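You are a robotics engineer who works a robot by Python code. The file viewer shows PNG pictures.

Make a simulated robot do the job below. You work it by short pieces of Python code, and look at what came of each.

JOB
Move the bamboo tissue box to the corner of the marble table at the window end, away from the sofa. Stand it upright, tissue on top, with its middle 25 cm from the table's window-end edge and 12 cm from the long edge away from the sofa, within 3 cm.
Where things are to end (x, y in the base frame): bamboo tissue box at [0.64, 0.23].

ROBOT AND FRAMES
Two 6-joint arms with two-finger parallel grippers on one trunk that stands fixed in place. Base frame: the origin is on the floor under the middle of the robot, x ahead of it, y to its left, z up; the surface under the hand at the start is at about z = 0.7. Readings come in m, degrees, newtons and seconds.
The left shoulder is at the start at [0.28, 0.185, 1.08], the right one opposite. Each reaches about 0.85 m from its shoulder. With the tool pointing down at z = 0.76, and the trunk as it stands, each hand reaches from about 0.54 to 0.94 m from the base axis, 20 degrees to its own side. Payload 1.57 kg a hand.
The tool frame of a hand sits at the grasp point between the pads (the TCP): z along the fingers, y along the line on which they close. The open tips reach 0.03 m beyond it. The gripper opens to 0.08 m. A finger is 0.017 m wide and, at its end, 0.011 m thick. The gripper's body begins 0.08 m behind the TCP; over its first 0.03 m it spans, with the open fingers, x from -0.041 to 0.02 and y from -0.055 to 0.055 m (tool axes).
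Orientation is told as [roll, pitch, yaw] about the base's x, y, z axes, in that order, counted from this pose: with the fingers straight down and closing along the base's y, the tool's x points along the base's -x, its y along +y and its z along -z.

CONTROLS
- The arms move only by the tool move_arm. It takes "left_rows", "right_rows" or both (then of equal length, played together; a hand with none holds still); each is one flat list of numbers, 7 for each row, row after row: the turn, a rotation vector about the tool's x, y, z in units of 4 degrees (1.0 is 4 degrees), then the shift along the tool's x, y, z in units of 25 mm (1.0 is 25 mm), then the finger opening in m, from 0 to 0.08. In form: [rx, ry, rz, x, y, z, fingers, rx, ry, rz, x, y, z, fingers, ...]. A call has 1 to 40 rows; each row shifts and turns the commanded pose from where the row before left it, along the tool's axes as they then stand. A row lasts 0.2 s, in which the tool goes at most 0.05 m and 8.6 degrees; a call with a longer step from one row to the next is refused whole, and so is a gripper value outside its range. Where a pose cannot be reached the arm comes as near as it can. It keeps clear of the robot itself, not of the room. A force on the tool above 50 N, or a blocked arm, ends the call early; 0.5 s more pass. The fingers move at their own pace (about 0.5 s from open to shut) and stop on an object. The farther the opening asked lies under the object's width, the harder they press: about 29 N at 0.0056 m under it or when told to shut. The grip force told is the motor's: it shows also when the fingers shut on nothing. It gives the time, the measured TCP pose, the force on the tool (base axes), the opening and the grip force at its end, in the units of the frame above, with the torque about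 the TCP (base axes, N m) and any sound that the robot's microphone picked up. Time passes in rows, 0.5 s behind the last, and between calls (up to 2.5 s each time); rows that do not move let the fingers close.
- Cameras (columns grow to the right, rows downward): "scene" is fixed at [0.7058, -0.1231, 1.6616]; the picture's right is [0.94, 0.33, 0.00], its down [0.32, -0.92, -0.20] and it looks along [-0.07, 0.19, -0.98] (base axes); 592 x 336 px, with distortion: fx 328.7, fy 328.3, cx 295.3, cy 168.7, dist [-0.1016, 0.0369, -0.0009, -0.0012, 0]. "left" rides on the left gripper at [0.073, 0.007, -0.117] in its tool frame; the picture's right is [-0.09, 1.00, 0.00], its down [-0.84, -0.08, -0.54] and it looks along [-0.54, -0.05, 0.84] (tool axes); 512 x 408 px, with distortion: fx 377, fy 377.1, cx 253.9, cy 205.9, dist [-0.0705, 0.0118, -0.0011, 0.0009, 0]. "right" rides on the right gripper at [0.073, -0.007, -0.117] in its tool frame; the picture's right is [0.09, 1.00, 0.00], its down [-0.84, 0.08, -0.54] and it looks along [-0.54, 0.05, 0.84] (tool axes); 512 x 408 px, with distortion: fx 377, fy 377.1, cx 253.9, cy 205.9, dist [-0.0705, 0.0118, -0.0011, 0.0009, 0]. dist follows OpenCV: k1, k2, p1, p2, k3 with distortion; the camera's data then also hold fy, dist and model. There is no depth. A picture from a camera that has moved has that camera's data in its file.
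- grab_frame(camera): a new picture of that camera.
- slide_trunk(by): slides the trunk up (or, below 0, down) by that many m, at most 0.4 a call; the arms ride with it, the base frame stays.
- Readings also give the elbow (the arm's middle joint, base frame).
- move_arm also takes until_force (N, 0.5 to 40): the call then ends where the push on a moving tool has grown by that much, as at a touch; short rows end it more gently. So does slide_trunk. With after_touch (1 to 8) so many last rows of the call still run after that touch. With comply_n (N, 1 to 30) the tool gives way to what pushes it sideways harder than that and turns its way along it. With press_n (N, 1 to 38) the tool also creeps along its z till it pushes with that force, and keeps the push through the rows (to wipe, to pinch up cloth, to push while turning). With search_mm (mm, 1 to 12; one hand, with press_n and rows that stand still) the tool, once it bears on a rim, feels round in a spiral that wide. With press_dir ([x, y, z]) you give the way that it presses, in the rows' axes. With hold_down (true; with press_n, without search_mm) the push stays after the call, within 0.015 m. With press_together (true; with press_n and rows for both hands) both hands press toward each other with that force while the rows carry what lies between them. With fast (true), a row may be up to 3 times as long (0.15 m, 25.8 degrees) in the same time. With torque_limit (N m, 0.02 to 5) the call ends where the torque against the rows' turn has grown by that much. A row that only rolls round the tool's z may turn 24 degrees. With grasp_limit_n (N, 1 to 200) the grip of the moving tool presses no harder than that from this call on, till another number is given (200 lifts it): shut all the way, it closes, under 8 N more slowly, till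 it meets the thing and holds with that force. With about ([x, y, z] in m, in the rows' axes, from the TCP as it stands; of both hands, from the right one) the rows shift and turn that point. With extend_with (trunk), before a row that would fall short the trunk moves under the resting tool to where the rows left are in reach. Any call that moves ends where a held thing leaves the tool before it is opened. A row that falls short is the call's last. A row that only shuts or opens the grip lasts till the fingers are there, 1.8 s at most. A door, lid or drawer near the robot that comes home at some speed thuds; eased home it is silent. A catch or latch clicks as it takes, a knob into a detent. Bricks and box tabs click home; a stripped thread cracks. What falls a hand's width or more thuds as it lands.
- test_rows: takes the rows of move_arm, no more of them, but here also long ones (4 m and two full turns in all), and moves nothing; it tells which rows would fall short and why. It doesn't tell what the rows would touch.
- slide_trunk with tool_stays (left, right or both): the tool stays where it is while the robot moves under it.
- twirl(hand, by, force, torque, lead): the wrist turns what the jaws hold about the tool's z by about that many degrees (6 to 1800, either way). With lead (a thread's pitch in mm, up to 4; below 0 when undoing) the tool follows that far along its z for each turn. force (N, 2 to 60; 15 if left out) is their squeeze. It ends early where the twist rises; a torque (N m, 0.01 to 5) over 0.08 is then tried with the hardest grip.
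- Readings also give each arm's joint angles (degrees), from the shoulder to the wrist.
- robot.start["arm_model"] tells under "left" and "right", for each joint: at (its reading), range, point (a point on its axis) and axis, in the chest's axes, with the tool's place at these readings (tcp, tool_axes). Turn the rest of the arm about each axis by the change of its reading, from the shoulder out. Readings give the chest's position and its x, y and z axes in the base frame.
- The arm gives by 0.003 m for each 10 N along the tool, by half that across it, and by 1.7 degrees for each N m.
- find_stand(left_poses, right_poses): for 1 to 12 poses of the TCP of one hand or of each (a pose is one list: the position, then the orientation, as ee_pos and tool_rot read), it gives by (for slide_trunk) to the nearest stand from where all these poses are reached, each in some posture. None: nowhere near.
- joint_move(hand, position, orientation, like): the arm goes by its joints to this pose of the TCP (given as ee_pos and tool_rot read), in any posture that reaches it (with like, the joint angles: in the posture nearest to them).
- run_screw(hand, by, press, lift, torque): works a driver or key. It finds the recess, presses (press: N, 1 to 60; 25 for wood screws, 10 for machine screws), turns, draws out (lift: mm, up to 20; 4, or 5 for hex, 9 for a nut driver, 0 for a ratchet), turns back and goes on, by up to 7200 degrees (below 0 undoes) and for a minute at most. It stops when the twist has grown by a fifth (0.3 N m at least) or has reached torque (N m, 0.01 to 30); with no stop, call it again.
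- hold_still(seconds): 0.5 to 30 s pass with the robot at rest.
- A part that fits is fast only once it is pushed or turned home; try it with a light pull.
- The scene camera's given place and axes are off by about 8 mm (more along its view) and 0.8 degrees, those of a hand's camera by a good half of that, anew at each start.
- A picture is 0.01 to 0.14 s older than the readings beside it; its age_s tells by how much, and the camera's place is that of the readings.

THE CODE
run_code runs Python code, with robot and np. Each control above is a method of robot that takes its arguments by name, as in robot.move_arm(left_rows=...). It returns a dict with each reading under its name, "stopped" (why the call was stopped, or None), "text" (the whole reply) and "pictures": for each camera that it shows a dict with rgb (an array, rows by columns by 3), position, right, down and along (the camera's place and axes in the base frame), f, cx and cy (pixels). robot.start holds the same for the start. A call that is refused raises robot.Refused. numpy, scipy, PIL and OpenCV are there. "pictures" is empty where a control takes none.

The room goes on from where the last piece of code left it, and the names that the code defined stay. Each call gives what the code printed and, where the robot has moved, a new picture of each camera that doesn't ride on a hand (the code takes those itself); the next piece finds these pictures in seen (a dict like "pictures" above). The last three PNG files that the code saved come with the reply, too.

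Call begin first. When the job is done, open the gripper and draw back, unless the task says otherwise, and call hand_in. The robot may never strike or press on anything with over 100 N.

Request:
begin()

```text
The code runs in /workdir/runs/start0.
t: 0.0
left_ee_pos: [0.5647, 0.2307, 1.0035]
left_tool_rot: [0.0, 0.0, 0.0]
left_wrist_force: [0.0, 0.2, -0.5]
left_torque: [0.02, -0.05, 0.04]
left_grip_width: 0.0802
left_grip_force: 0.1
left_joint angles: [8.9, 3.1, 0.0, 130.8, 0.0, 46.1, -8.9]
left_elbow: [0.3318, 0.1933, 1.4084]
right_ee_pos: [0.5838, -0.1724, 0.9051]
right_tool_rot: [0.0, 0.0, 0.1]
right_wrist_force: [-0.4, 0.4, 0.3]
right_torque: [0.02, -0.02, 0.0]
right_grip_width: 0.08
right_grip_force: 0.1
right_joint angles: [-2.4, 19.8, 0.0, 134.2, 0.0, 26.0, 2.4]
right_elbow: [0.4213, -0.1821, 1.3783]
trunk travel left (down, up): [-0.675, 0.315]
chest position: [0.2806, -0.0002, 1.0802]
chest axes: [[1.0, -0.0002, -0.0001], [0.0002, 1.0, 0.0], [0.0001, 0.0, 1.0]]
at 0 s; pictures: scene
```

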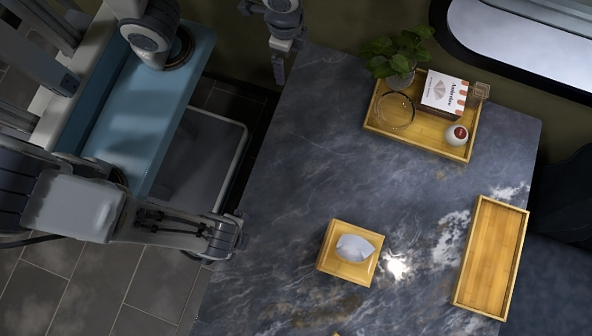

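```python
from PIL import Image
import cv2
print(robot.start.keys())
s=robot.start['pictures']['scene']
print({k:v for k,v in s.items() if k!='rgb'})
Image.fromarray(s['rgb']).resize((1776,1008),Image.LANCZOS).save('scene.png')
for c in ['left','right']:
    r=robot.grab_frame(camera=c)
    p=r['pictures'][c]
    print({k:v for k,v in p.items() if k!='rgb'})
    Image.fromarray(p['rgb']).resize((1024,816),Image.LANCZOS).save(c+'.png')
print(robot.start['arm_model'])
```

```text
dict_keys(['stopped', 'text', 't', 'left_ee_pos', 'left_tool_rot', 'left_wrist_force', 'left_torque', 'left_grip_width', 'left_grip_force', 'left_joint angles', 'left_elbow', 'right_ee_pos', 'right_tool_rot', 'right_wrist_force', 'right_torque', 'right_grip_width', 'right_grip_force', 'right_joint angles', 'right_elbow', 'trunk travel left (down, up)', 'chest position', 'chest axes', 'pictures', 'arm_model'])
{'position': array([ 0.7058, -0.1231,  1.6616]), 'right': array([0.9438, 0.3306, 0.    ]), 'down': array([ 0.3239, -0.9246, -0.2005]), 'along': array([-0.0663,  0.1892, -0.9797]), 'f': 328.7, 'cx': 295.3, 'cy': 168.7, 'fy': 328.3, 'dist': array([-0.1016,  0.0369, -0.0009, -0.0012,  0.    ]), 'model': 'radial', 'age_s': 0.026}
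{'position': array([0.4921, 0.2379, 1.1216]), 'right': array([0.0932, 0.9956, 0.0015]), 'down': array([ 0.8368, -0.0791,  0.5416]), 'along': array([ 0.5394, -0.0492, -0.8406]), 'f': 377.0, 'cx': 253.9, 'cy': 205.9, 'fy': 377.1, 'dist': array([-0.0705,  0.0118, -0.0011,  0.0009,  0.    ]), 'model': 'radial', 'age_s': 0.034}
{'position': array([ 0.5095, -0.1789,  1.0234]), 'right': array([-9.170e-02,  9.958e-01,  3.000e-04]), 'down': array([0.8367, 0.0769, 0.5422]), 'along': array([ 0.5398,  0.0499, -0.8403]), 'f': 377.0, 'cx': 253.9, 'cy': 205.9, 'fy': 377.1, 'dist': array([-0.0705,  0.0118, -0.0011,  0.0009,  0.    ]), 'model': 'radial', 'age_s': 0.037}
{'left': {'at': [8.94, 3.07, 0.0, 130.83, -0.01, 46.1, -8.94], 'range': [[-112.0, 112.0], [-18.0, 155.0], [0.0, 0.0], [2.0, 147.0], [-164.0, 164.0], [-115.0, 115.0], [-172.0, 172.0]], 'point': [[-0.0001, 0.185, -0.0999], [-0.0001, 0.185, 0.0001], [0.0051, 0.1858, 0.0986], [0.0523, 0.1932, 0.3264], [0.143, 0.2075, 0.2873], [0.284, 0.2297, 0.1499], [0.284, 0.2297, 0.0799]], 'axis': [[-0.0001, 0.0, 1.0], [-0.1553, 0.9879, 0.0], [0.0, 0.0, 0.0], [-0.1553, 0.9879, 0.0], [-0.7118, -0.1119, 0.6934], [-0.1552, 0.9879, 0.0001], [-0.0001, -0.0001, 1.0]], 'slides': [False, False, False, False, False, False, False], 'tcp': [0.284, 0.2297, -0.0751], 'tool_axes': [[-1.0, 0.0002, -0.0001], [0.0002, 1.0, 0.0001], [0.0001, 0.0001, -1.0]]}, 'right': {'at': [-2.37, 19.79, 0.0, 134.18, 0.0, 26.04, 2.38], 'range': [[-112.0, 112.0], [-18.0, 155.0], [0.0, 0.0], [2.0, 147.0], [-164.0, 164.0], [-115.0, 115.0], [-172.0, 172.0]], 'point': [[-0.0001, -0.185, -0.0999], [-0.0001, -0.185, 0.0001], [0.0333, -0.1836, 0.0929], [0.1444, -0.179, 0.2973], [0.2172, -0.176, 0.2291], [0.3041, -0.1724, 0.051], [0.3041, -0.1724, -0.019]], 'axis': [[0.0001, 0.0, -1.0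], [-0.0414, 0.9991, 0.0], [0.0, 0.0, 0.0], [-0.0414, 0.9991, 0.0], [0.4385, 0.0182, -0.8986], [-0.0414, 0.9991, 0.0], [-0.0002, 0.0, -1.0]], 'slides': [False, False, False, False, False, False, False], 'tcp': [0.304, -0.1724, -0.174], 'tool_axes': [[-1.0, 0.0001, 0.0002], [0.0001, 1.0, 0.0], [-0.0002, 0.0, -1.0]]}}
at 0 s; pictures: scene.png, left.png, right.png
```

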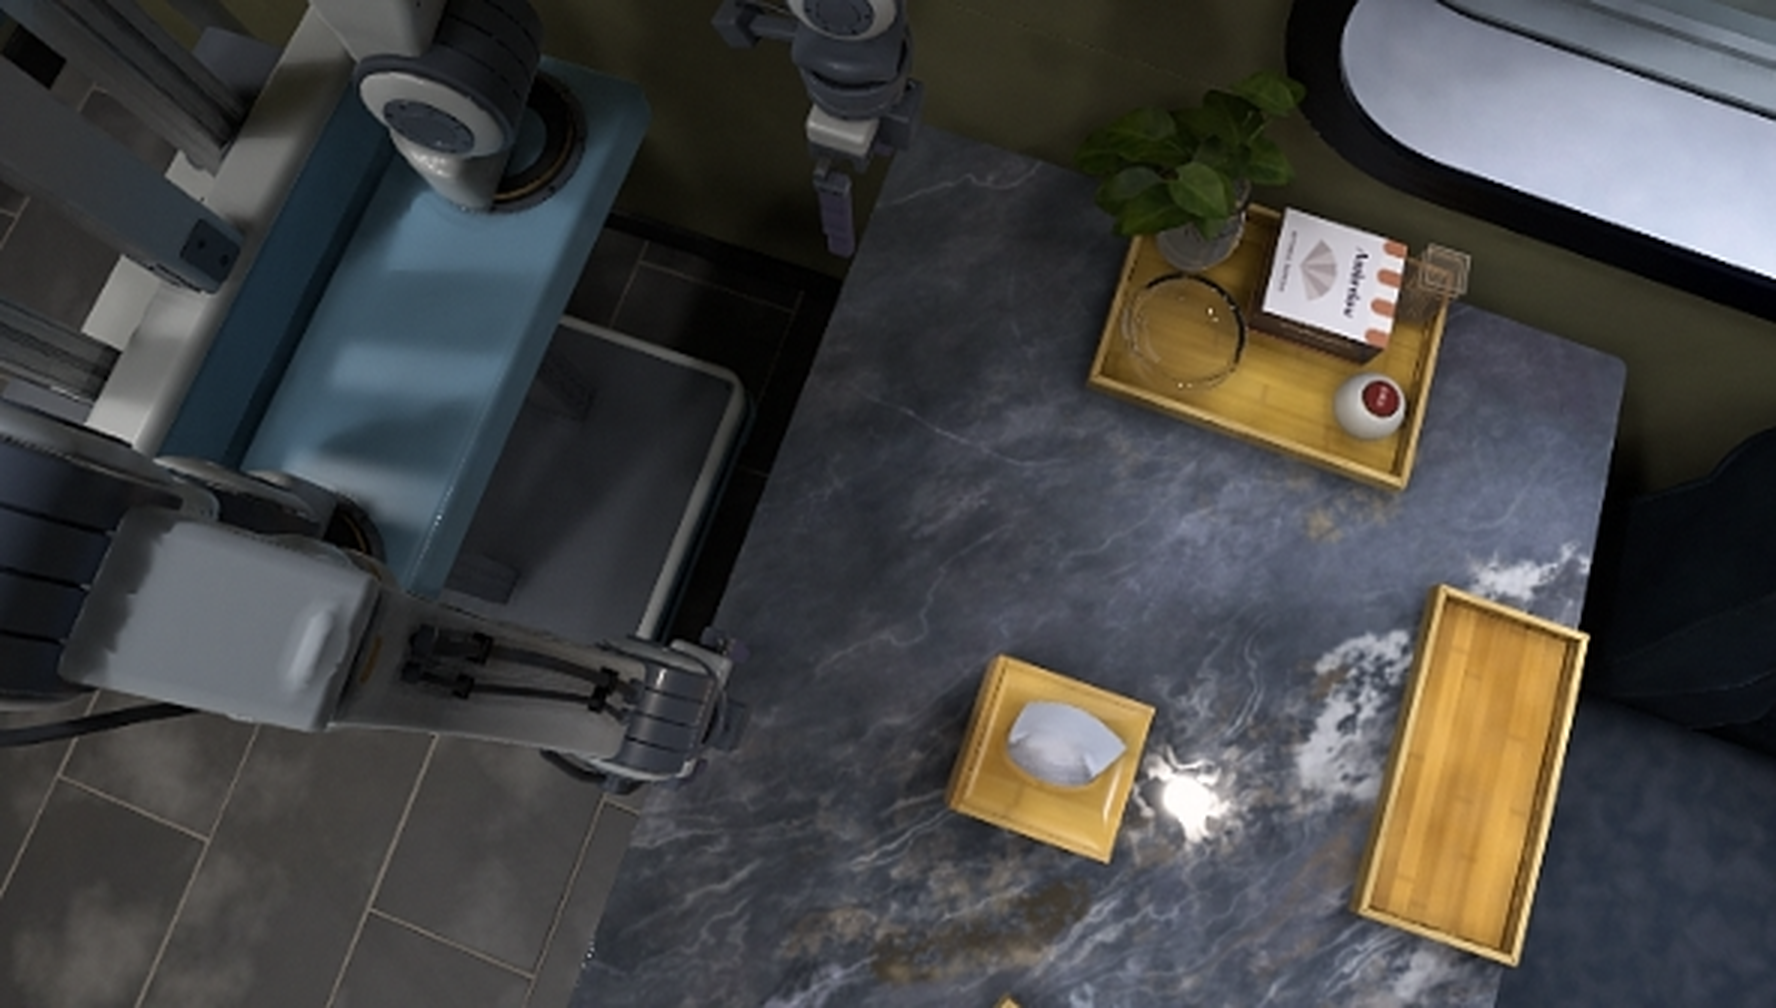

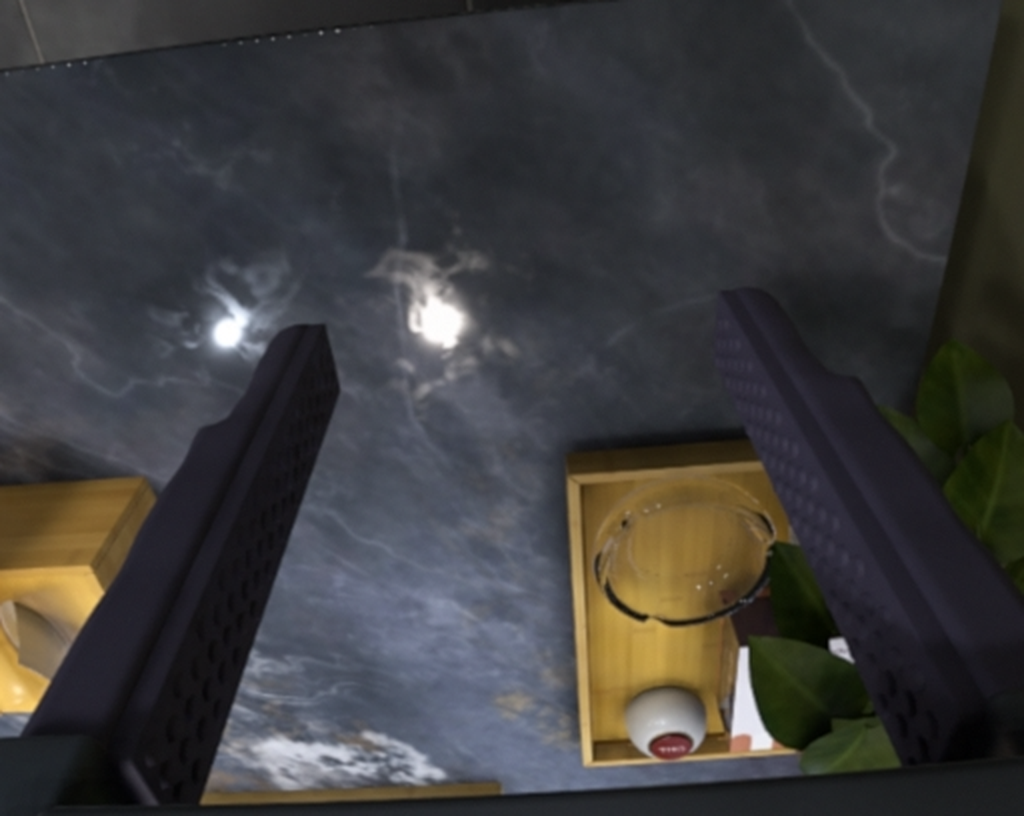

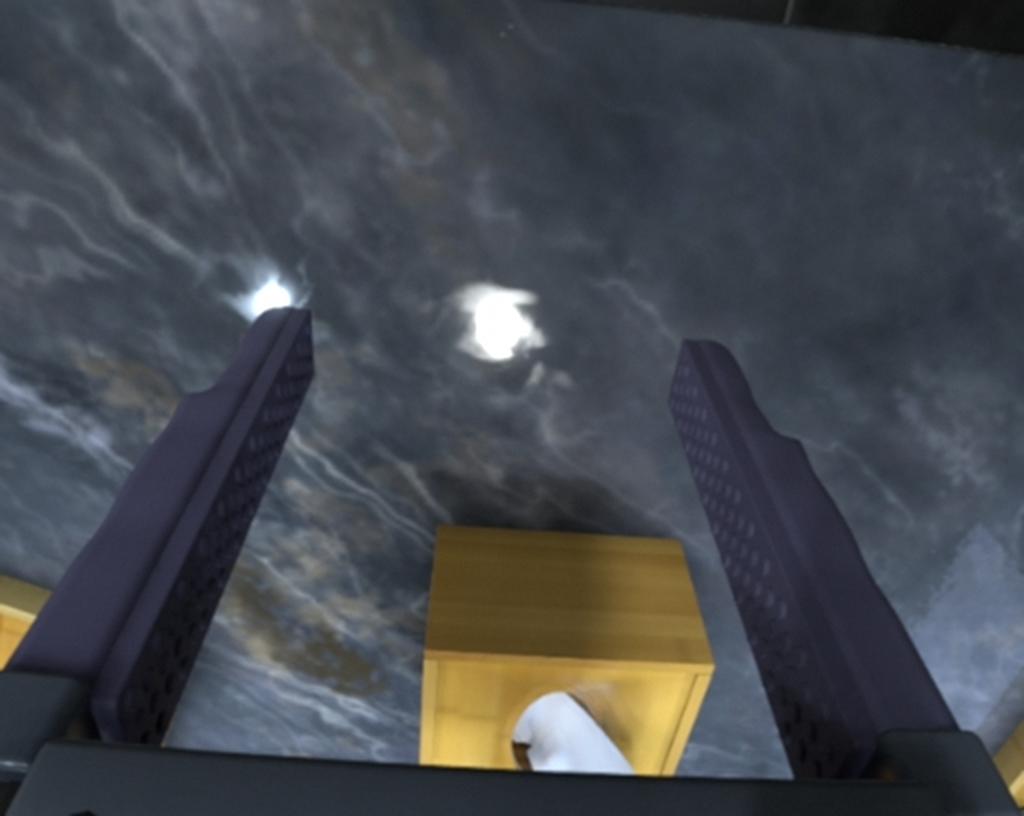

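```python
from scipy.spatial.transform import Rotation as Rot
from scipy.optimize import least_squares
def K_(p): return np.array([[p['f'],0,p['cx']],[0,p.get('fy',p['f']),p['cy']],[0,0,1.]])
def Rc(p): return np.array([p['right'],p['down'],p['along']])
def ray(p,u,v):
    n=cv2.undistortPointsIter(np.array([[[u,v]]],float),K_(p),np.array(p['dist'],float),None,None,(cv2.TERM_CRITERIA_COUNT|cv2.TERM_CRITERIA_EPS,50,1e-9))[0,0]
    d=Rc(p).T@np.array([n[0],n[1],1.]); return d/np.linalg.norm(d)
def onz(p,u,v,z):
    d=ray(p,u,v); o=np.array(p['position']); return o+d*(z-o[2])/d[2]
def proj(p,P):
    P=np.atleast_2d(P).astype(float)
    q=(P-np.array(p['position']))@Rc(p).T
    uv,_=cv2.projectPoints(q,np.zeros(3),np.zeros(3),K_(p),np.array(p['dist'],float))
    return uv[:,0]
def tri(obs):
    A=np.zeros((3,3));b=np.zeros(3)
    for p,u,v in obs:
        d=ray(p,u,v);M=np.eye(3)-np.outer(d,d);A+=M;b+=M@np.array(p['position'])
    X=np.linalg.solve(A,b)
    return X,[np.round(proj(p,X)[0]-[u,v],1) for p,u,v in obs]
def un(u,v,k): return ((u+.5)/k-.5,(v+.5)/k-.5)
S0=robot.start['pictures']['scene']
L0=robot.grab_frame(camera='left')['pictures']['left']
R0=robot.grab_frame(camera='right')['pictures']['right']
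def crop(p,u0,v0,u1,v1,k,name):
    im=Image.fromarray(p['rgb']).crop((u0,v0,u1,v1)).resize(((u1-u0)*k,(v1-v0)*k),Image.BICUBIC); im.save(name)
crop(S0,300,200,400,300,10,'a.png')
np.set_printoptions(precision=4,suppress=True)
print(tri([(S0,*un(1001,657,3)),(R0,*un(714,666,2)),(L0,*un(92,567,2))]))
print(tri([(S0,*un(958,808,3)),(R0,*un(424,653,2))]))
print(tri([(R0,*un(681,540,2)),(L0,*un(143,477,2))]))
for z in [0.68,0.70,0.72]:
    print(z,[onz(R0,*un(u,v,2),z) for u,v in [(681,540),(438,526),(560,3),(1020,55)]])
    print(z,[onz(L0,*un(u,v,2),z) for u,v in [(143,477),(0,72),(600,2),(1000,10),(930,350)]])
    print(z,[onz(S0,*un(u,v,3),z) for u,v in [(915,128),(1625,358),(575,1000),(1500,1000),(948,806)]])
```

```text
(array([ 0.7903, -0.0505,  0.7917]), [array([1.4, 1.2]), array([ 4.8, -1.3]), array([-2.6, -1.5])])
(array([ 0.7914, -0.1876,  0.7942]), [array([-0.5,  1.6]), array([ 4.7, -0. ])])
(array([ 0.7936, -0.0529,  0.7007]), [array([ 0.1, -0.8]), array([-0. ,  0.6])])
0.68 [array([ 0.8131, -0.0447,  0.68  ]), array([ 0.8151, -0.1932,  0.68  ]), array([ 0.5308, -0.1558,  0.68  ]), array([0.5284, 0.0435, 0.68  ])]
0.68 [array([ 0.8074, -0.0667,  0.68  ]), array([ 0.5239, -0.05  ,  0.68  ]), array([0.5256, 0.2836, 0.68  ]), array([0.5448, 0.4987, 0.68  ]), array([0.7527, 0.5002, 0.68  ])]
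0.68 [array([0.5259, 0.4863, 0.68  ]), array([1.3564, 0.4958, 0.68  ]), array([ 0.5184, -0.4833,  0.68  ]), array([ 1.3641, -0.1987,  0.68  ]), array([ 0.7928, -0.1926,  0.68  ])]
0.7 [array([ 0.7954, -0.0525,  0.7   ]), array([ 0.7973, -0.1924,  0.7   ]), array([ 0.5295, -0.1571,  0.7   ]), array([0.5273, 0.0306, 0.7   ])]
0.7 [array([ 0.7931, -0.0529,  0.7   ]), array([ 0.5224, -0.037 ,  0.7   ]), array([0.5241, 0.2815, 0.7   ]), array([0.5424, 0.4869, 0.7   ]), array([0.7409, 0.4884, 0.7   ])]
0.7 [array([0.5295, 0.4739, 0.7   ]), array([1.3431, 0.4832, 0.7   ]), array([ 0.5222, -0.476 ,  0.7   ]), array([ 1.3507, -0.1972,  0.7   ]), array([ 0.791 , -0.1911,  0.7   ])]
0.72 [array([ 0.7778, -0.0603,  0.72  ]), array([ 0.7795, -0.1915,  0.72  ]), array([ 0.5283, -0.1585,  0.72  ]), array([0.5262, 0.0176, 0.72  ])]
0.72 [array([ 0.7788, -0.0391,  0.72  ]), array([ 0.521, -0.024,  0.72 ]), array([0.5226, 0.2794, 0.72  ]), array([0.54 , 0.475, 0.72 ]), array([0.7291, 0.4765, 0.72  ])]
0.72 [array([0.5332, 0.4615, 0.72  ]), array([1.3299, 0.4706, 0.72  ]), array([ 0.5261, -0.4687,  0.72  ]), array([ 1.3373, -0.1956,  0.72  ]), array([ 0.7892, -0.1897,  0.72  ])]
at 0 s; pictures: a.png
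```

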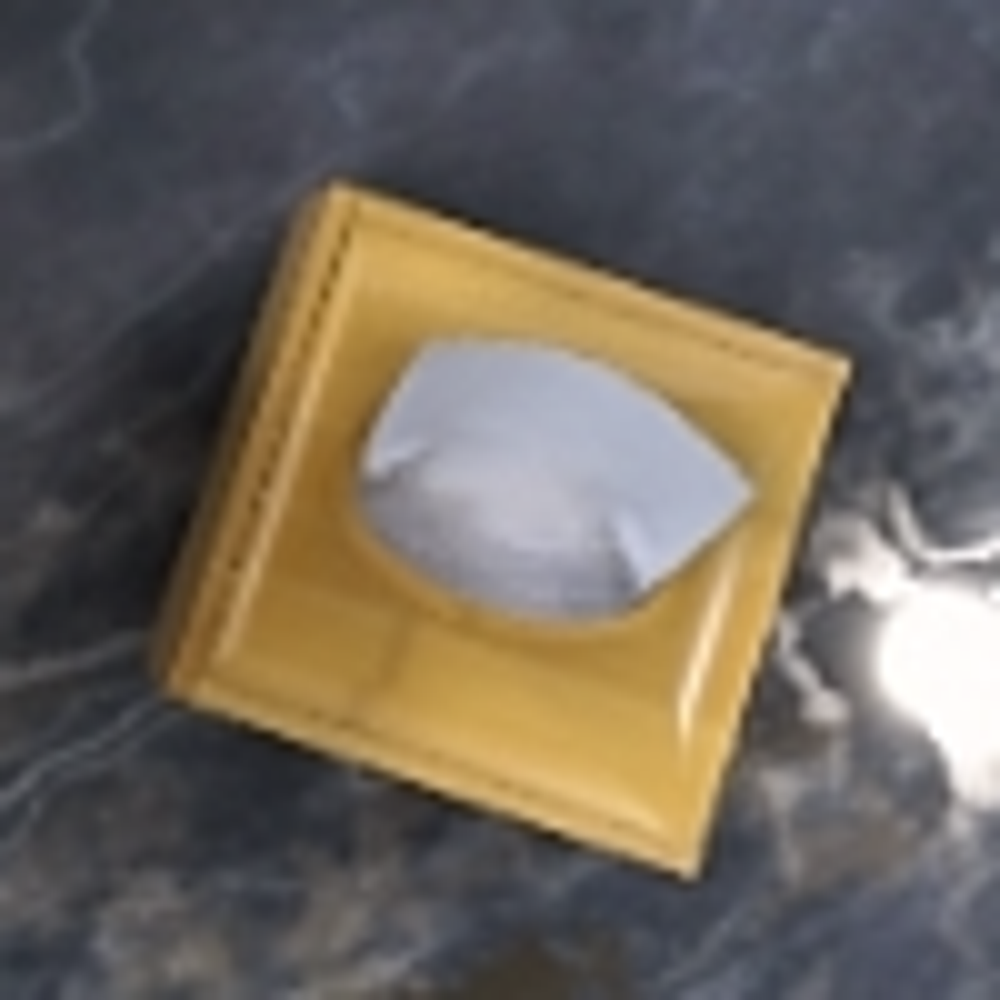

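```python
RREF=np.diag([-1.,1,-1])
def R_of(rpy): return Rot.from_euler('xyz',rpy,degrees=True).as_matrix()@RREF
def rpy_of(R): return Rot.from_matrix(R@RREF.T).as_euler('xyz',degrees=True)
last=dict(robot.start)
def upd(r):
    for k,v in r.items(): last[k]=v
    return r
def pose(h): return np.array(last[h+'_ee_pos'],float),R_of(last[h+'_tool_rot'])
def nrows(p0,R0_,p1,R1,step=0.03,ang=6):
    a=np.degrees(Rot.from_matrix(R0_.T@R1).magnitude())
    return max(1,int(np.ceil(np.linalg.norm(p1-p0)/step)),int(np.ceil(a/ang)))
def mkrows(p0,R0_,p1,R1,n,g):
    rv=Rot.from_matrix(R0_.T@R1).as_rotvec()/n
    dp=(np.array(p1)-p0)/n; R=R0_.copy(); rows=[]
    for i in range(n):
        rows+= list(np.degrees(rv)/4)+list(R.T@dp/0.025)+[g]
        R=R@Rot.from_rotvec(rv).as_matrix()
    return [float(x) for x in rows]
G={'left':0.08,'right':0.08}
def show(r):
    print('t',r.get('t'),'stopped',r.get('stopped'))
    for h in ['left','right']:
        print(h,r.get(h+'_ee_pos'),r.get(h+'_tool_rot'),'F',r.get(h+'_wrist_force'),'T',r.get(h+'_torque'),'w',r.get(h+'_grip_width'),'J',r.get(h+'_joint angles'),'E',r.get(h+'_elbow'))
def plan(left=None,right=None,step=0.03,ang=6):
    T={}
    for h,t in (('left',left),('right',right)):
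        if t is None: continue
        p0,R0_=pose(h); p1=np.array(t[0],float)
        R1=R0_ if t[1] is None else (np.array(t[1]) if np.ndim(t[1])==2 else R_of(t[1]))
        T[h]=(p0,R0_,p1,R1)
    n=max(nrows(*v,step,ang) for v in T.values())
    return {h+'_rows':mkrows(*v,n,G[h]) for h,v in T.items()}
def go(left=None,right=None,step=0.03,ang=6,**kw):
    r=upd(robot.move_arm(**plan(left,right,step,ang),**kw)); show(r); return r
def snap(c,name=None,k=2):
    p=robot.grab_frame(camera=c)['pictures'][c]
    im=Image.fromarray(p['rgb']); im.resize((im.width*k,im.height*k),Image.LANCZOS).save(name or c+'.png'); return p
r=go(right=([0.62,-0.16,0.97],[0,0,0]))
r=go(right=([0.76,-0.13,0.97],[0,0,0]))
print(r['text'])
R1=snap('right')
```

```text
t 1.1 stopped None
left [0.5649, 0.2306, 1.0033] [0.0, 0.0, 0.0] F [-1.9, 0.4, 0.6] T [-0.01, -0.01, -0.01] w 0.0802 J [8.9, 3.1, 0.0, 130.8, 0.0, 46.1, -8.9] E [0.3321, 0.1948, 1.4087]
right [0.621, -0.1592, 0.9685] [0.0, 0.1, 0.1] F [0.6, -0.3, -0.7] T [0.06, 0.01, 0.0] w 0.08 J [-4.3, 15.3, 0.0, 122.9, 0.0, 41.9, 4.4] E [0.4008, -0.1758, 1.3878]
t 2.6 stopped None
left [0.5647, 0.2307, 1.0034] [0.0, 0.0, 0.0] F [-1.1, 0.2, 0.3] T [0.02, 0.0, 0.0] w 0.0802 J [8.9, 3.1, 0.0, 130.8, 0.0, 46.1, -8.9] E [0.3303, 0.1925, 1.4029]
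right [0.7588, -0.1302, 0.9733] [0.0, 0.1, 0.1] F [0.2, 0.1, 1.6] T [0.02, 0.04, 0.03] w 0.08 J [-6.5, 35.4, 0.0, 87.7, 0.0, 57.2, 6.5] E [0.4972, -0.1601, 1.3283]
t: 2.6
left_ee_pos: [0.5647, 0.2307, 1.0034]
left_tool_rot: [0.0, 0.0, 0.0]
left_wrist_force: [-1.1, 0.2, 0.3]
left_torque: [0.02, 0.0, 0.0]
left_grip_width: 0.0802
left_grip_force: 0.1
left_joint angles: [8.9, 3.1, 0.0, 130.8, 0.0, 46.1, -8.9]
left_elbow: [0.3303, 0.1925, 1.4029]
right_ee_pos: [0.7588, -0.1302, 0.9733]
right_tool_rot: [0.0, 0.1, 0.1]
right_wrist_force: [0.2, 0.1, 1.6]
right_torque: [0.02, 0.04, 0.03]
right_grip_width: 0.08
right_grip_force: 0.0
right_joint angles: [-6.5, 35.4, 0.0, 87.7, 0.0, 57.2, 6.5]
right_elbow: [0.4972, -0.1601, 1.3283]
right joints allow a turn about the tool's z of: [160.0, -180.0]
trunk travel left (down, up): [-0.675, 0.315]
chest position: [0.2805, -0.0001, 1.0802]
chest axes: [[1.0, -0.0001, 0.0], [0.0001, 1.0, 0.0], [0.0, 0.0, 1.0]]
at 3 s; pictures: scene, right.png
```

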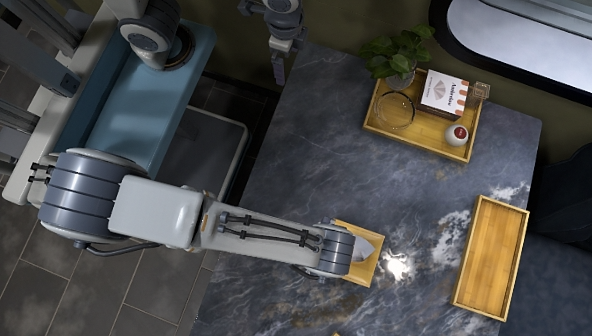

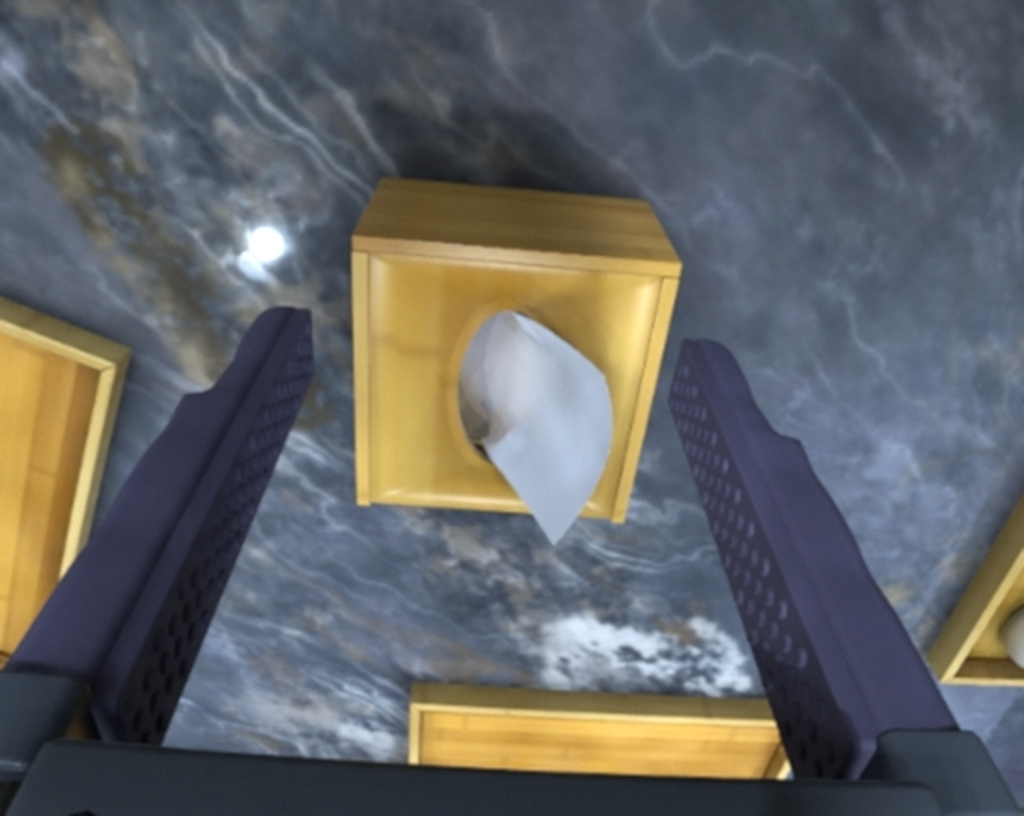

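```python
print('top NL',tri([(R1,*un(682,264,2)),(R0,*un(714,666,2))]))
print('top NR',tri([(R1,*un(352,237,2)),(R0,*un(424,653,2))]))
print('bot NL',tri([(R1,*un(647,201,2)),(R0,*un(681,540,2))]))
print('bot NR',tri([(R1,*un(383,178,2)),(R0,*un(438,526,2))]))
def sc(u,v): return (300+(u+.5)/10-.5,200+(v+.5)/10-.5)
print('top FL',tri([(R1,*un(624,522,2)),(S0,*sc(852,360))]))
print('top FR',tri([(R1,*un(358,505,2)),(S0,*sc(696,880))]))
print('tissue tip',tri([(R1,*un(556,545,2)),(S0,*sc(757,492))]))
print('tissue tip2',tri([(R1,*un(604,375,2)),(S0,*sc(430,342))]))
for z in (0.785,0.79):
    print([onz(R1,*un(u,v,2),z) for u,v in [(682,264),(352,237),(624,522),(358,505)]])
print('tray',[onz(R1,*un(u,v,2),0.73) for u,v in [(130,350),(0,298),(65,575),(412,700),(945,682)]])
print('tray win',tri([(L0,*un(567,476,2)),(S0,*un(1089,381,3))]))
print('leaf',tri([(L0,*un(955,340,2)),(S0,*un(1078,163,3))]))
print('leaf',tri([(L0,*un(750,638,2)),(S0,*un(1215,235,3))]))
crop(S0,340,10,500,170,6,'a.png')
```

```text
top NL (array([ 0.7968, -0.053 ,  0.7881]), [array([ 0.4, -0. ]), array([-0.3, -0. ])])
top NR (array([ 0.7973, -0.1921,  0.7897]), [array([-0.1,  0. ]), array([ 0.1, -0.1])])
bot NL (array([ 0.7969, -0.053 ,  0.6986]), [array([ 1.1, -0.1]), array([-1.,  0.])])
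bot NR (array([ 0.7975, -0.1922,  0.6997]), [array([-0.2,  0.1]), array([ 0.1, -0.1])])
top FL (array([ 0.9267, -0.0523,  0.8024]), [array([ 4.8, -0.8]), array([0. , 1.9])])
top FR (array([ 0.9235, -0.1864,  0.8098]), [array([1.6, 0.3]), array([-0.3,  0.6])])
tissue tip (array([ 0.9002, -0.0936,  0.8526]), [array([ 4.5, -0.3]), array([-0.2,  1.6])])
tissue tip2 (array([ 0.8141, -0.0863,  0.8559]), [array([ 7. , -1.4]), array([0. , 2.1])])
[array([ 0.798 , -0.0524,  0.785 ]), array([ 0.799 , -0.1928,  0.785 ]), array([ 0.9429, -0.052 ,  0.785 ]), array([ 0.9444, -0.1923,  0.785 ])]
[array([ 0.7962, -0.0538,  0.79  ]), array([ 0.7971, -0.1919,  0.79  ]), array([ 0.9386, -0.0534,  0.79  ]), array([ 0.9401, -0.1914,  0.79  ])]
tray [array([ 0.8939, -0.3262,  0.73  ]), array([ 0.8683, -0.3926,  0.73  ]), array([ 1.0737, -0.4042,  0.73  ]), array([ 1.1805, -0.1652,  0.73  ]), array([1.1281, 0.2389, 0.73  ])]
tray win (array([0.7915, 0.246 , 0.7335]), [array([-2. , -1.2]), array([ 0.7, -0.7])])
leaf (array([0.7107, 0.4733, 0.7394]), [array([-4.2, -0.8]), array([ 0.5, -1.4])])
leaf (array([0.8459, 0.3573, 0.8422]), [array([13. ,  6.6]), array([-3.1,  5.1])])
at 3 s; pictures: a.png
```

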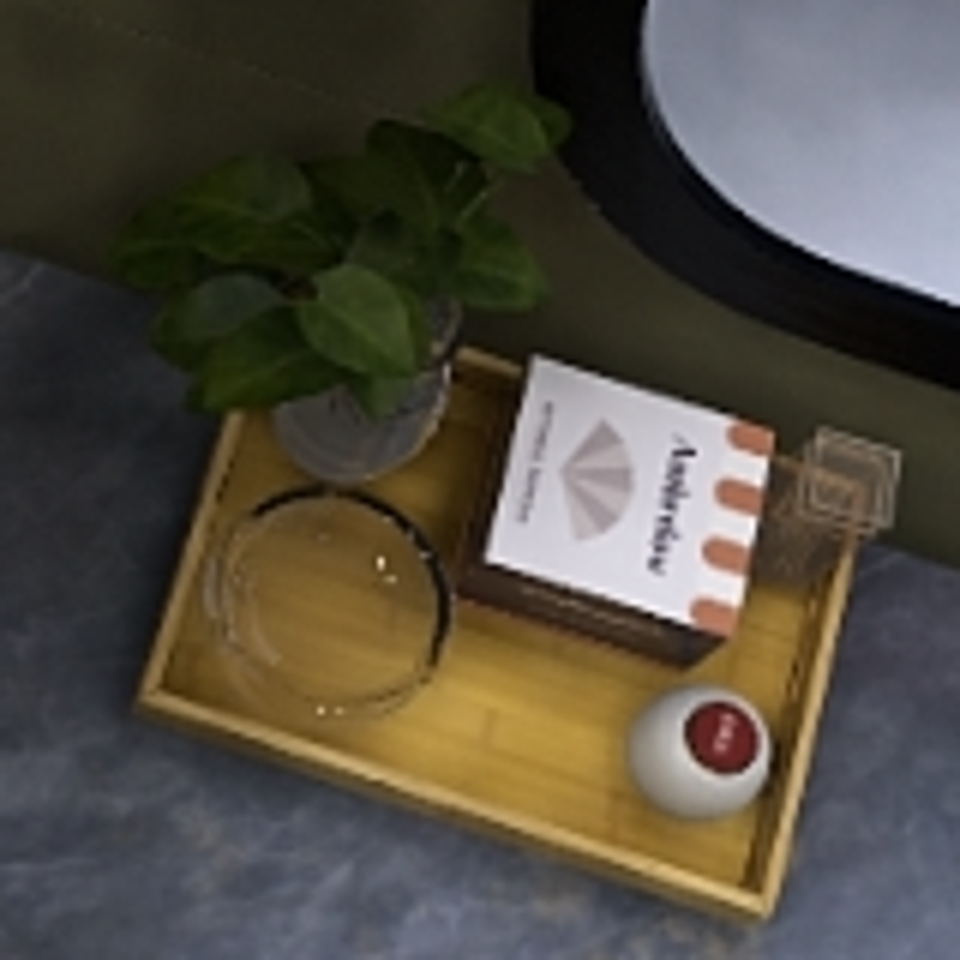

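```python
r=go(left=([0.58,0.34,1.04],[0,-12,0]))
L1=snap('left','l1.png')
r=go(left=([0.66,0.27,1.06],[0,-5,20]))
L2=snap('left','l2.png')
```

```text
t 3.9 stopped None
left [0.5798, 0.3399, 1.0407] [0.2, -12.0, -0.2] F [-0.3, 0.4, 0.1] T [0.0, 0.03, -0.01] w 0.0802 J [31.3, 1.1, 0.0, 125.7, 9.1, 43.2, -37.5] E [0.3153, 0.2044, 1.4081]
right [0.759, -0.1303, 0.9729] [0.0, 0.0, -0.1] F [-0.2, 0.4, 0.3] T [-0.03, -0.02, 0.01] w 0.08 J [-6.4, 35.3, 0.0, 87.9, 0.0, 56.8, 6.5] E [0.4967, -0.1614, 1.3277]
t 5.2 stopped None
left [0.6612, 0.2695, 1.0583] [-0.1, -4.9, 20.5] F [-0.1, -0.7, -0.2] T [0.02, 0.0, -0.03] w 0.0802 J [12.3, 11.4, 0.0, 108.0, -0.6, 55.7, 8.4] E [0.3772, 0.2041, 1.3957]
right [0.759, -0.1301, 0.973] [0.0, 0.0, -0.1] F [-0.4, 0.6, 0.6] T [0.03, -0.01, -0.01] w 0.08 J [-6.4, 35.3, 0.0, 87.9, 0.0, 56.8, 6.5] E [0.4967, -0.1614, 1.3277]
at 5 s; pictures: scene, l1.png, l2.png
```

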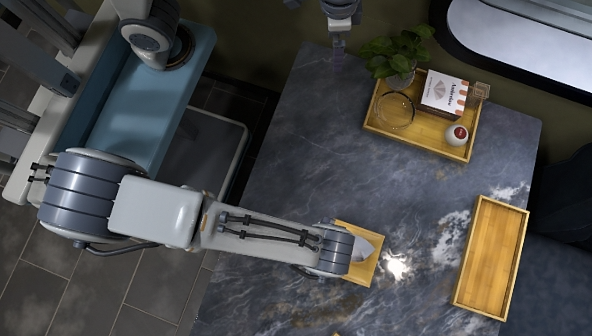

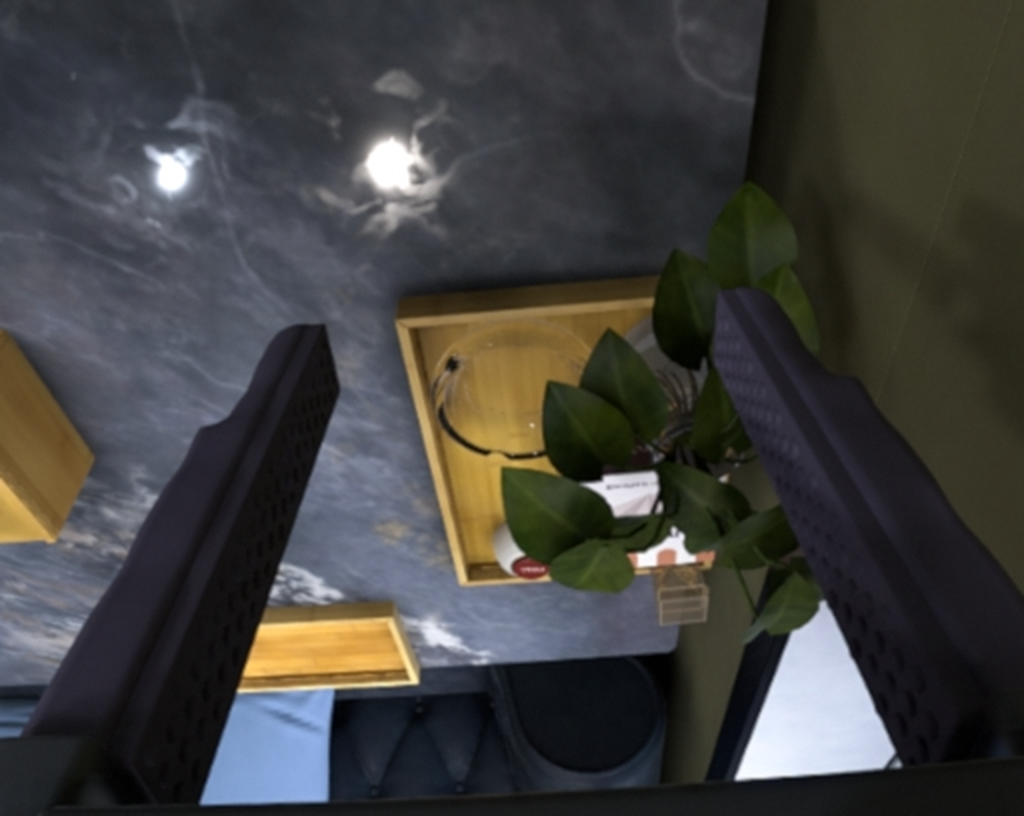

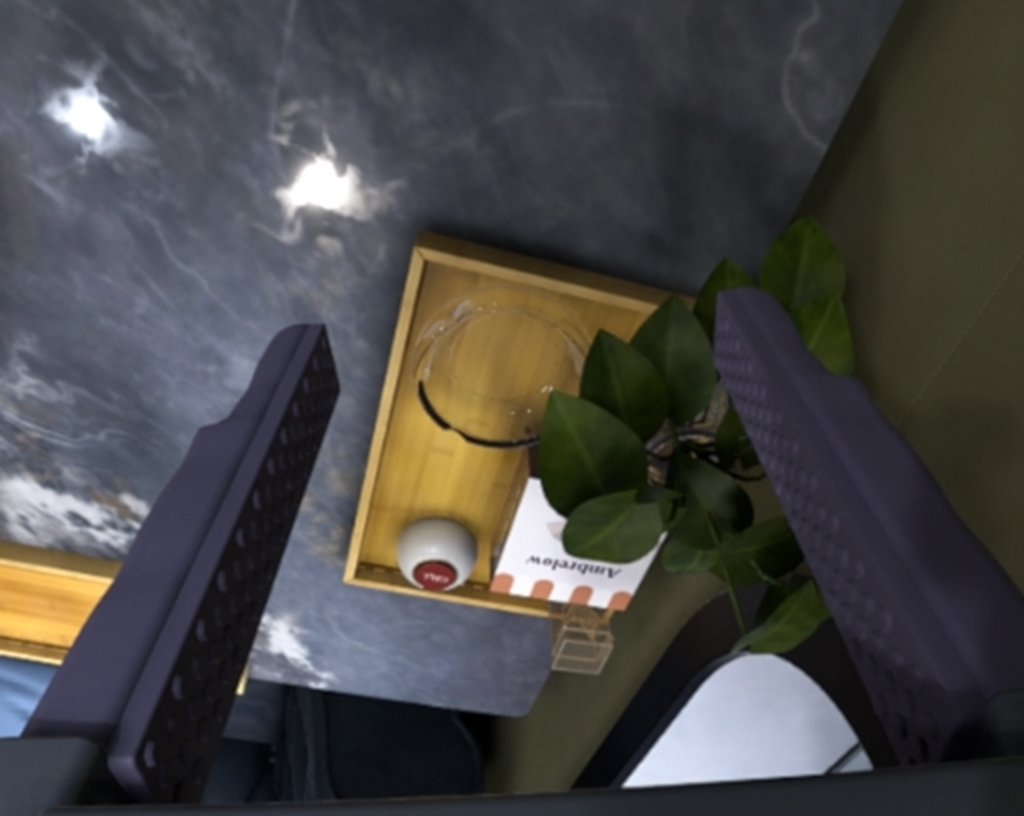

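```python
for n,a,b,c in [('A',(748,182),(806,217),(955,340)),('B',(675,249),(726,257),None),('C',(608,328),(674,294),None),('D',(547,380),(600,329),(772,543)),('E',(502,467),(551,390),(750,638)),('traycorner',(397,320),(415,248),(567,476))]:
    o=[(L1,*un(*a,2)),(L2,*un(*b,2))]+([(L0,*un(*c,2))] if c else [])
    print(n,tri(o))
print('edge',[onz(L1,*un(u,v,2),0.70) for u,v in [(768,5),(748,170),(676,650)]],[onz(L2,*un(u,v,2),0.70) for u,v in [(903,3),(800,205),(530,712)]])
def Rgrip(h,p=25,t=15):
    s=1 if h=='left' else -1
    p,t=np.radians([p,t])
    z=np.array([np.sin(p)*np.cos(t),-s*np.sin(t),-np.cos(p)*np.cos(t)])
    x=np.array([np.sin(p)*np.sin(t),s*np.cos(t),-np.cos(p)*np.sin(t)])
    return np.array([x,np.cross(z,x),z]).T
RL,RR=Rgrip('left'),Rgrip('right')
print(rpy_of(RL),rpy_of(RR))
def tcp_for(h,c,gap=0.0,half=0.0696):
    s=1 if h=='left' else -1; R=RL if h=='left' else RR
    tip=np.array(c)+[0,s*(half+gap),0]
    return tip-R@np.array([-0.0085,0,0.028])
C0=np.array([0.867,-0.1225,0.745]); C1=np.array([0.64,0.23,0.745])
lp=[list(tcp_for('left',c,g))+list(rpy_of(RL)) for c,g in [(C0,0.02),(C0+[0,0,.04],0),(C1+[0,0,.04],0),(C1,0.02)]]
rp=[list(tcp_for('right',c,g))+list(rpy_of(RR)) for c,g in [(C0,0.02),(C0+[0,0,.04],0),(C1+[0,0,.04],0),(C1,0.02)]]
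print(np.array(lp),np.array(rp))
print(robot.find_stand(left_poses=[[float(x) for x in p] for p in lp],right_poses=[[float(x) for x in p] for p in rp])['text'])
```

```text
A (array([0.7074, 0.4724, 0.7457]), [array([-0.6,  0.6]), array([1.9, 0.7]), array([-1.7, -0.8])])
B (array([0.7413, 0.4306, 0.7551]), [array([-0.5, -0.4]), array([0.3, 0.5])])
C (array([0.7402, 0.3823, 0.826 ]), [array([-0.4, -0.3]), array([0.3, 0.5])])
D (array([0.7627, 0.3476, 0.8397]), [array([-0.5,  0.5]), array([-0.3,  0.4]), array([ 0.6, -1.1])])
E (array([0.769 , 0.3217, 0.8937]), [array([-0.4,  0.3]), array([0.8, 0.6]), array([-0.5, -0.7])])
traycorner (array([0.7979, 0.2484, 0.7273]), [array([-0.3,  0.2]), array([0.4, 0.3]), array([-0.2, -0.3])])
edge [array([0.6247, 0.4861, 0.7   ]), array([0.7238, 0.4866, 0.7   ]), array([1.3577, 0.4813, 0.7   ])] [array([0.5877, 0.4856, 0.7   ]), array([0.7144, 0.4856, 0.7   ]), array([1.346 , 0.4833, 0.7   ])]
[ 25.7693 -13.5663 -96.4607] [-25.7693 -13.5663  96.4607]
[[  0.8565  -0.0174   0.7675  25.7693 -13.5663 -96.4607]
 [  0.8565  -0.0374   0.8075  25.7693 -13.5663 -96.4607]
 [  0.6295   0.3151   0.8075  25.7693 -13.5663 -96.4607]
 [  0.6295   0.3351   0.7675  25.7693 -13.5663 -96.4607]] [[  0.8565  -0.2276   0.7675 -25.7693 -13.5663  96.4607]
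 [  0.8565  -0.2076   0.8075 -25.7693 -13.5663  96.4607]
 [  0.6295   0.1449   0.8075 -25.7693 -13.5663  96.4607]
 [  0.6295   0.1249   0.7675 -25.7693 -13.5663  96.4607]]
by: -0.1
at 5 s; pictures: scene
```

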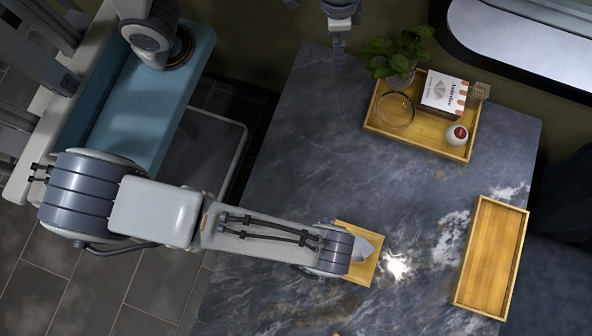

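```python
AM=robot.start['arm_model']
def fk(h,q,chest):
    m=AM[h]; R=np.eye(3); t=np.zeros(3); pts=[]
    for i in range(7):
        a=np.array(m['axis'][i]); p=np.array(m['point'][i])
        pts.append(R@p+t+chest)
        if np.linalg.norm(a)<.5: continue
        Ri=Rot.from_rotvec(a/np.linalg.norm(a)*np.radians(q[i]-m['at'][i])).as_matrix()
        t=t+R@(p-Ri@p); R=R@Ri
    return R@np.array(m['tcp'])+t+chest, R@np.array(m['tool_axes']).T, pts
def ik(h,p,R,q0,chest):
    def f(q):
        P,Rr,_=fk(h,q,chest); return np.r_[(P-p)*10,Rot.from_matrix(Rr@R.T).as_rotvec(),q[2]]
    s=least_squares(f,q0); return s.x
def center_path(n=6):
    return [C0+(C1-C0)*a+[0,0,0.02] for a in np.linspace(0,1,n)]
for (p,t) in [(25,15),(15,15),(10,15)]:
  RL,RR=Rgrip('left',p,t),Rgrip('right',p,t)
  for dz in [-0.1,-0.2]:
    ch=np.array([0.2805,0,1.0802+dz]); print('p,t,dz',p,t,dz)
    for h in ['left','right']:
        q=np.array([0,40,0,80,0,40,-90 if h=='left' else 90.])
        for c in center_path(4):
            q=ik(h,tcp_for(h,c),RL if h=='left' else RR,q,ch)
            print('  ',h,np.round(q),np.round(fk(h,q,ch)[2][3],3))
```

```text
p,t,dz 25 15 -0.1
   left [-19.  51.  -0.  83.  20.  19. -92.] [0.543 0.096 1.161]
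   left [  -7.   38.    0.  111.   70.   13. -154.] [0.51  0.159 1.216]
   left [  12.   31.    0.  127.   90.   20. -192.] [0.477 0.227 1.243]
   left [  36.   29.   -0.  132.   76.   28. -201.] [0.435 0.298 1.249]
   right [  9.  48.  -0.  90.  44.  27. 220.] [ 0.544 -0.229  1.175]
   right [ -5.  38.   0. 111.  71.  14. 205.] [ 0.51  -0.164  1.217]
   right [-25.  34.   0. 121. 136.   5. 156.] [ 0.473 -0.096  1.234]
   right [-47.  34.   0. 120. 251.   7.  60.] [ 0.428 -0.029  1.231]
p,t,dz 25 15 -0.2
   left [-19.  41.   0.  80.  13.  31. -84.] [0.511 0.107 1.104]
   left [  -7.   26.   -0.  108.   32.   23. -114.] [0.455 0.165 1.16 ]
   left [  12.   16.   -0.  124.   49.   27. -147.] [0.404 0.211 1.186]
   left [  36.   13.   -0.  128.   48.   37. -169.] [0.37  0.25  1.192]
   right [  9.  38.   0.  86.  32.  38. 235.] [ 0.507 -0.223  1.118]
   right [ -5.  26.  -0. 108.  33.  24. 244.] [ 0.455 -0.169  1.161]
   right [-25.  20.  -0. 118.  15.  14. 278.] [ 0.412 -0.124  1.177]
   right [-47.  21.   0. 116. -25.  16. 336.] [ 0.384 -0.076  1.175]
p,t,dz 15 15 -0.1
   left [-17.  55.   0.  70.  17.  37. -86.] [0.558 0.098 1.138]
   left [  -6.   41.    0.  101.   33.   26. -114.] [0.521 0.16  1.205]
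   left [  11.   33.   -0.  118.   47.   24. -146.] [0.485 0.224 1.237]
   left [  32.   30.    0.  125.   47.   29. -166.] [0.445 0.289 1.247]
   right [   9.   52.   -0.   77.   26.   42. -119.] [ 0.558 -0.228  1.154]
   right [  -5.   41.   -0.  101.   33.   26. -116.] [ 0.521 -0.165  1.206]
   right [ -22.   35.    0.  113.   34.   15. -101.] [ 0.483 -0.101  1.228]
   right [-42.  35.   0. 113.   7.  11. -56.] [ 0.442 -0.037  1.228]
p,t,dz 15 15 -0.2
   left [-17.  47.   0.  65.  13.  50. -81.] [0.534 0.105 1.077]
   left [  -6.   30.   -0.   97.   22.   39. -101.] [0.476 0.165 1.146]
   left [  11.   20.   -0.  114.   30.   38. -125.] [0.424 0.212 1.177]
   left [  32.   16.    0.  120.   31.   43. -147.] [0.386 0.252 1.186]
   right [   9.   44.   -0.   72.   21.   54. -112.] [ 0.53  -0.223  1.094]
   right [  -5.   30.   -0.   97.   22.   39. -103.] [ 0.476 -0.169  1.147]
   right [-22.  23.  -0. 109.  17.  30. -83.] [ 0.431 -0.123  1.168]
   right [-42.  23.   0. 109.   3.  27. -52.] [ 0.4   -0.075  1.168]
p,t,dz 10 15 -0.1
   left [-17.  59.  -0.  62.  16.  47. -84.] [0.567 0.098 1.12 ]
   left [  -6.   43.    0.   95.   26.   33. -106.] [0.529 0.16  1.197]
   left [  10.   34.    0.  114.   35.   30. -132.] [0.492 0.223 1.232]
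   left [  31.   31.   -0.  121.   35.   32. -152.] [0.453 0.287 1.243]
   right [   8.   55.   -0.   69.   21.   50. -113.] [ 0.567 -0.228  1.139]
   right [  -4.   43.    0.   95.   26.   33. -108.] [ 0.529 -0.165  1.197]
   right [-21.  37.  -0. 108.  28.  23. -94.] [ 0.491 -0.102  1.222]
   right [-41.  36.  -0. 109.  17.  18. -66.] [ 0.45  -0.04   1.224]
p,t,dz 10 15 -0.2
   left [-17.  52.   0.  56.  13.  60. -80.] [0.548 0.104 1.056]
   left [ -6.  33.  -0.  91.  19.  46. -98.] [0.489 0.164 1.136]
   left [  10.   22.   -0.  109.   24.   44. -118.] [0.436 0.213 1.171]
   left [  31.   18.    0.  116.   25.   48. -139.] [0.397 0.254 1.182]
   right [   8.   47.    0.   64.   18.   62. -107.] [ 0.544 -0.224  1.076]
   right [ -4.  33.   0.  91.  20.  47. -99.] [ 0.488 -0.169  1.137]
   right [-21.  26.  -0. 104.  17.  37. -83.] [ 0.443 -0.121  1.161]
   right [-41.  25.   0. 105.   9.  33. -58.] [ 0.411 -0.074  1.163]
at 5 s; pictures: none, as the robot has not moved
```

```python
RL,RR=Rgrip('left',15,15),Rgrip('right',15,15)
print('chest plate corner',[onz(S0,*un(648,100,3),z) for z in (0.85,0.95)])
r=go(left=([0.68,0.13,0.98],[0,0,0]),right=([0.74,-0.27,0.96],[0,0,0]))
r=upd(robot.slide_trunk(by=-0.2,tool_stays='both')); show(r); print(r['chest position'])
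```

```text
chest plate corner [array([0.3103, 0.3281, 0.85  ]), array([0.359 , 0.2725, 0.95  ])]
t 7.1 stopped None
left [0.6788, 0.1285, 0.9815] [0.0, 0.0, -0.2] F [-0.3, 0.9, -0.4] T [0.01, 0.02, 0.01] w 0.0802 J [-8.0, 22.3, 0.0, 108.5, 0.0, 49.2, 7.8] E [0.4357, 0.162, 1.3719]
right [0.7395, -0.2723, 0.9602] [0.0, 0.0, -0.1] F [0.0, -0.7, -0.2] T [-0.04, -0.01, -0.02] w 0.08 J [10.7, 34.2, 0.0, 92.8, 0.0, 53.0, -10.7] E [0.4893, -0.2258, 1.3335]
t 10.7 stopped None
left [0.6792, 0.1296, 0.9823] [-0.1, -0.1, -0.2] F [-0.5, -0.3, 0.3] T [-0.04, 0.03, 0.03] w 0.0802 J [-7.9, 13.0, 0.0, 80.9, 0.1, 86.0, 7.8] E [0.3875, 0.1666, 1.192]
right [0.7398, -0.2727, 0.9605] [0.0, 0.0, -0.1] F [-0.1, 0.2, 0.9] T [0.01, -0.01, -0.03] w 0.08 J [10.7, 25.9, 0.0, 66.2, 0.0, 87.8, -10.7] E [0.4513, -0.2159, 1.1617]
[0.2814, 0.0001, 0.8804]
at 11 s; pictures: scene
```

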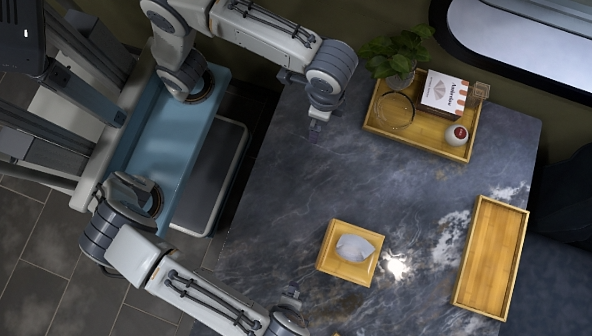

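```python
G['left']=G['right']=0.075
pl=plan(left=([0.78,0.03,0.91],RL),right=([0.78,-0.26,0.91],RR))
print(robot.test_rows(**pl)['text'])
r=upd(robot.move_arm(**pl)); show(r)
pl=plan(left=(tcp_for('left',C0+[0,0,0.10],0.03),RL),right=(tcp_for('right',C0+[0,0,0.10],0.03),RR),step=0.02)
print(robot.test_rows(**pl)['text'])
r=upd(robot.move_arm(**pl)); show(r)
L3=snap('left');R3=snap('right')
```

```text
every row is in reach
t 14.5 stopped None
left [0.7779, 0.0294, 0.9084] [15.6, -14.6, -94.1] F [-0.6, 0.4, 0.6] T [0.03, 0.03, 0.02] w 0.0752 J [-12.4, 23.4, 0.0, 83.3, 14.1, 56.3, -85.9] E [0.4376, 0.1499, 1.1699]
right [0.7827, -0.2594, 0.9086] [-15.8, -14.6, 94.1] F [-0.2, 0.6, 0.3] T [0.03, 0.0, 0.04] w 0.0749 J [16.7, 25.4, 0.0, 80.0, 20.8, 65.8, -115.8] E [0.447, -0.2337, 1.1627]
every row is in reach
t 16.1 stopped None
left [0.8596, -0.0085, 0.8678] [15.6, -14.6, -94.1] F [0.0, 0.0, -0.6] T [-0.01, 0.02, 0.0] w 0.0752 J [-14.4, 42.5, 0.0, 58.7, 12.6, 61.3, -82.1] E [0.5191, 0.1253, 1.099]
right [0.8568, -0.238, 0.869] [-15.3, -14.5, 93.7] F [-0.5, -0.4, 0.3] T [0.0, 0.01, -0.02] w 0.0749 J [12.0, 40.5, 0.0, 61.9, 19.2, 67.4, -109.7] E [0.5169, -0.2342, 1.1092]
at 16 s; pictures: scene, left.png, right.png
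```

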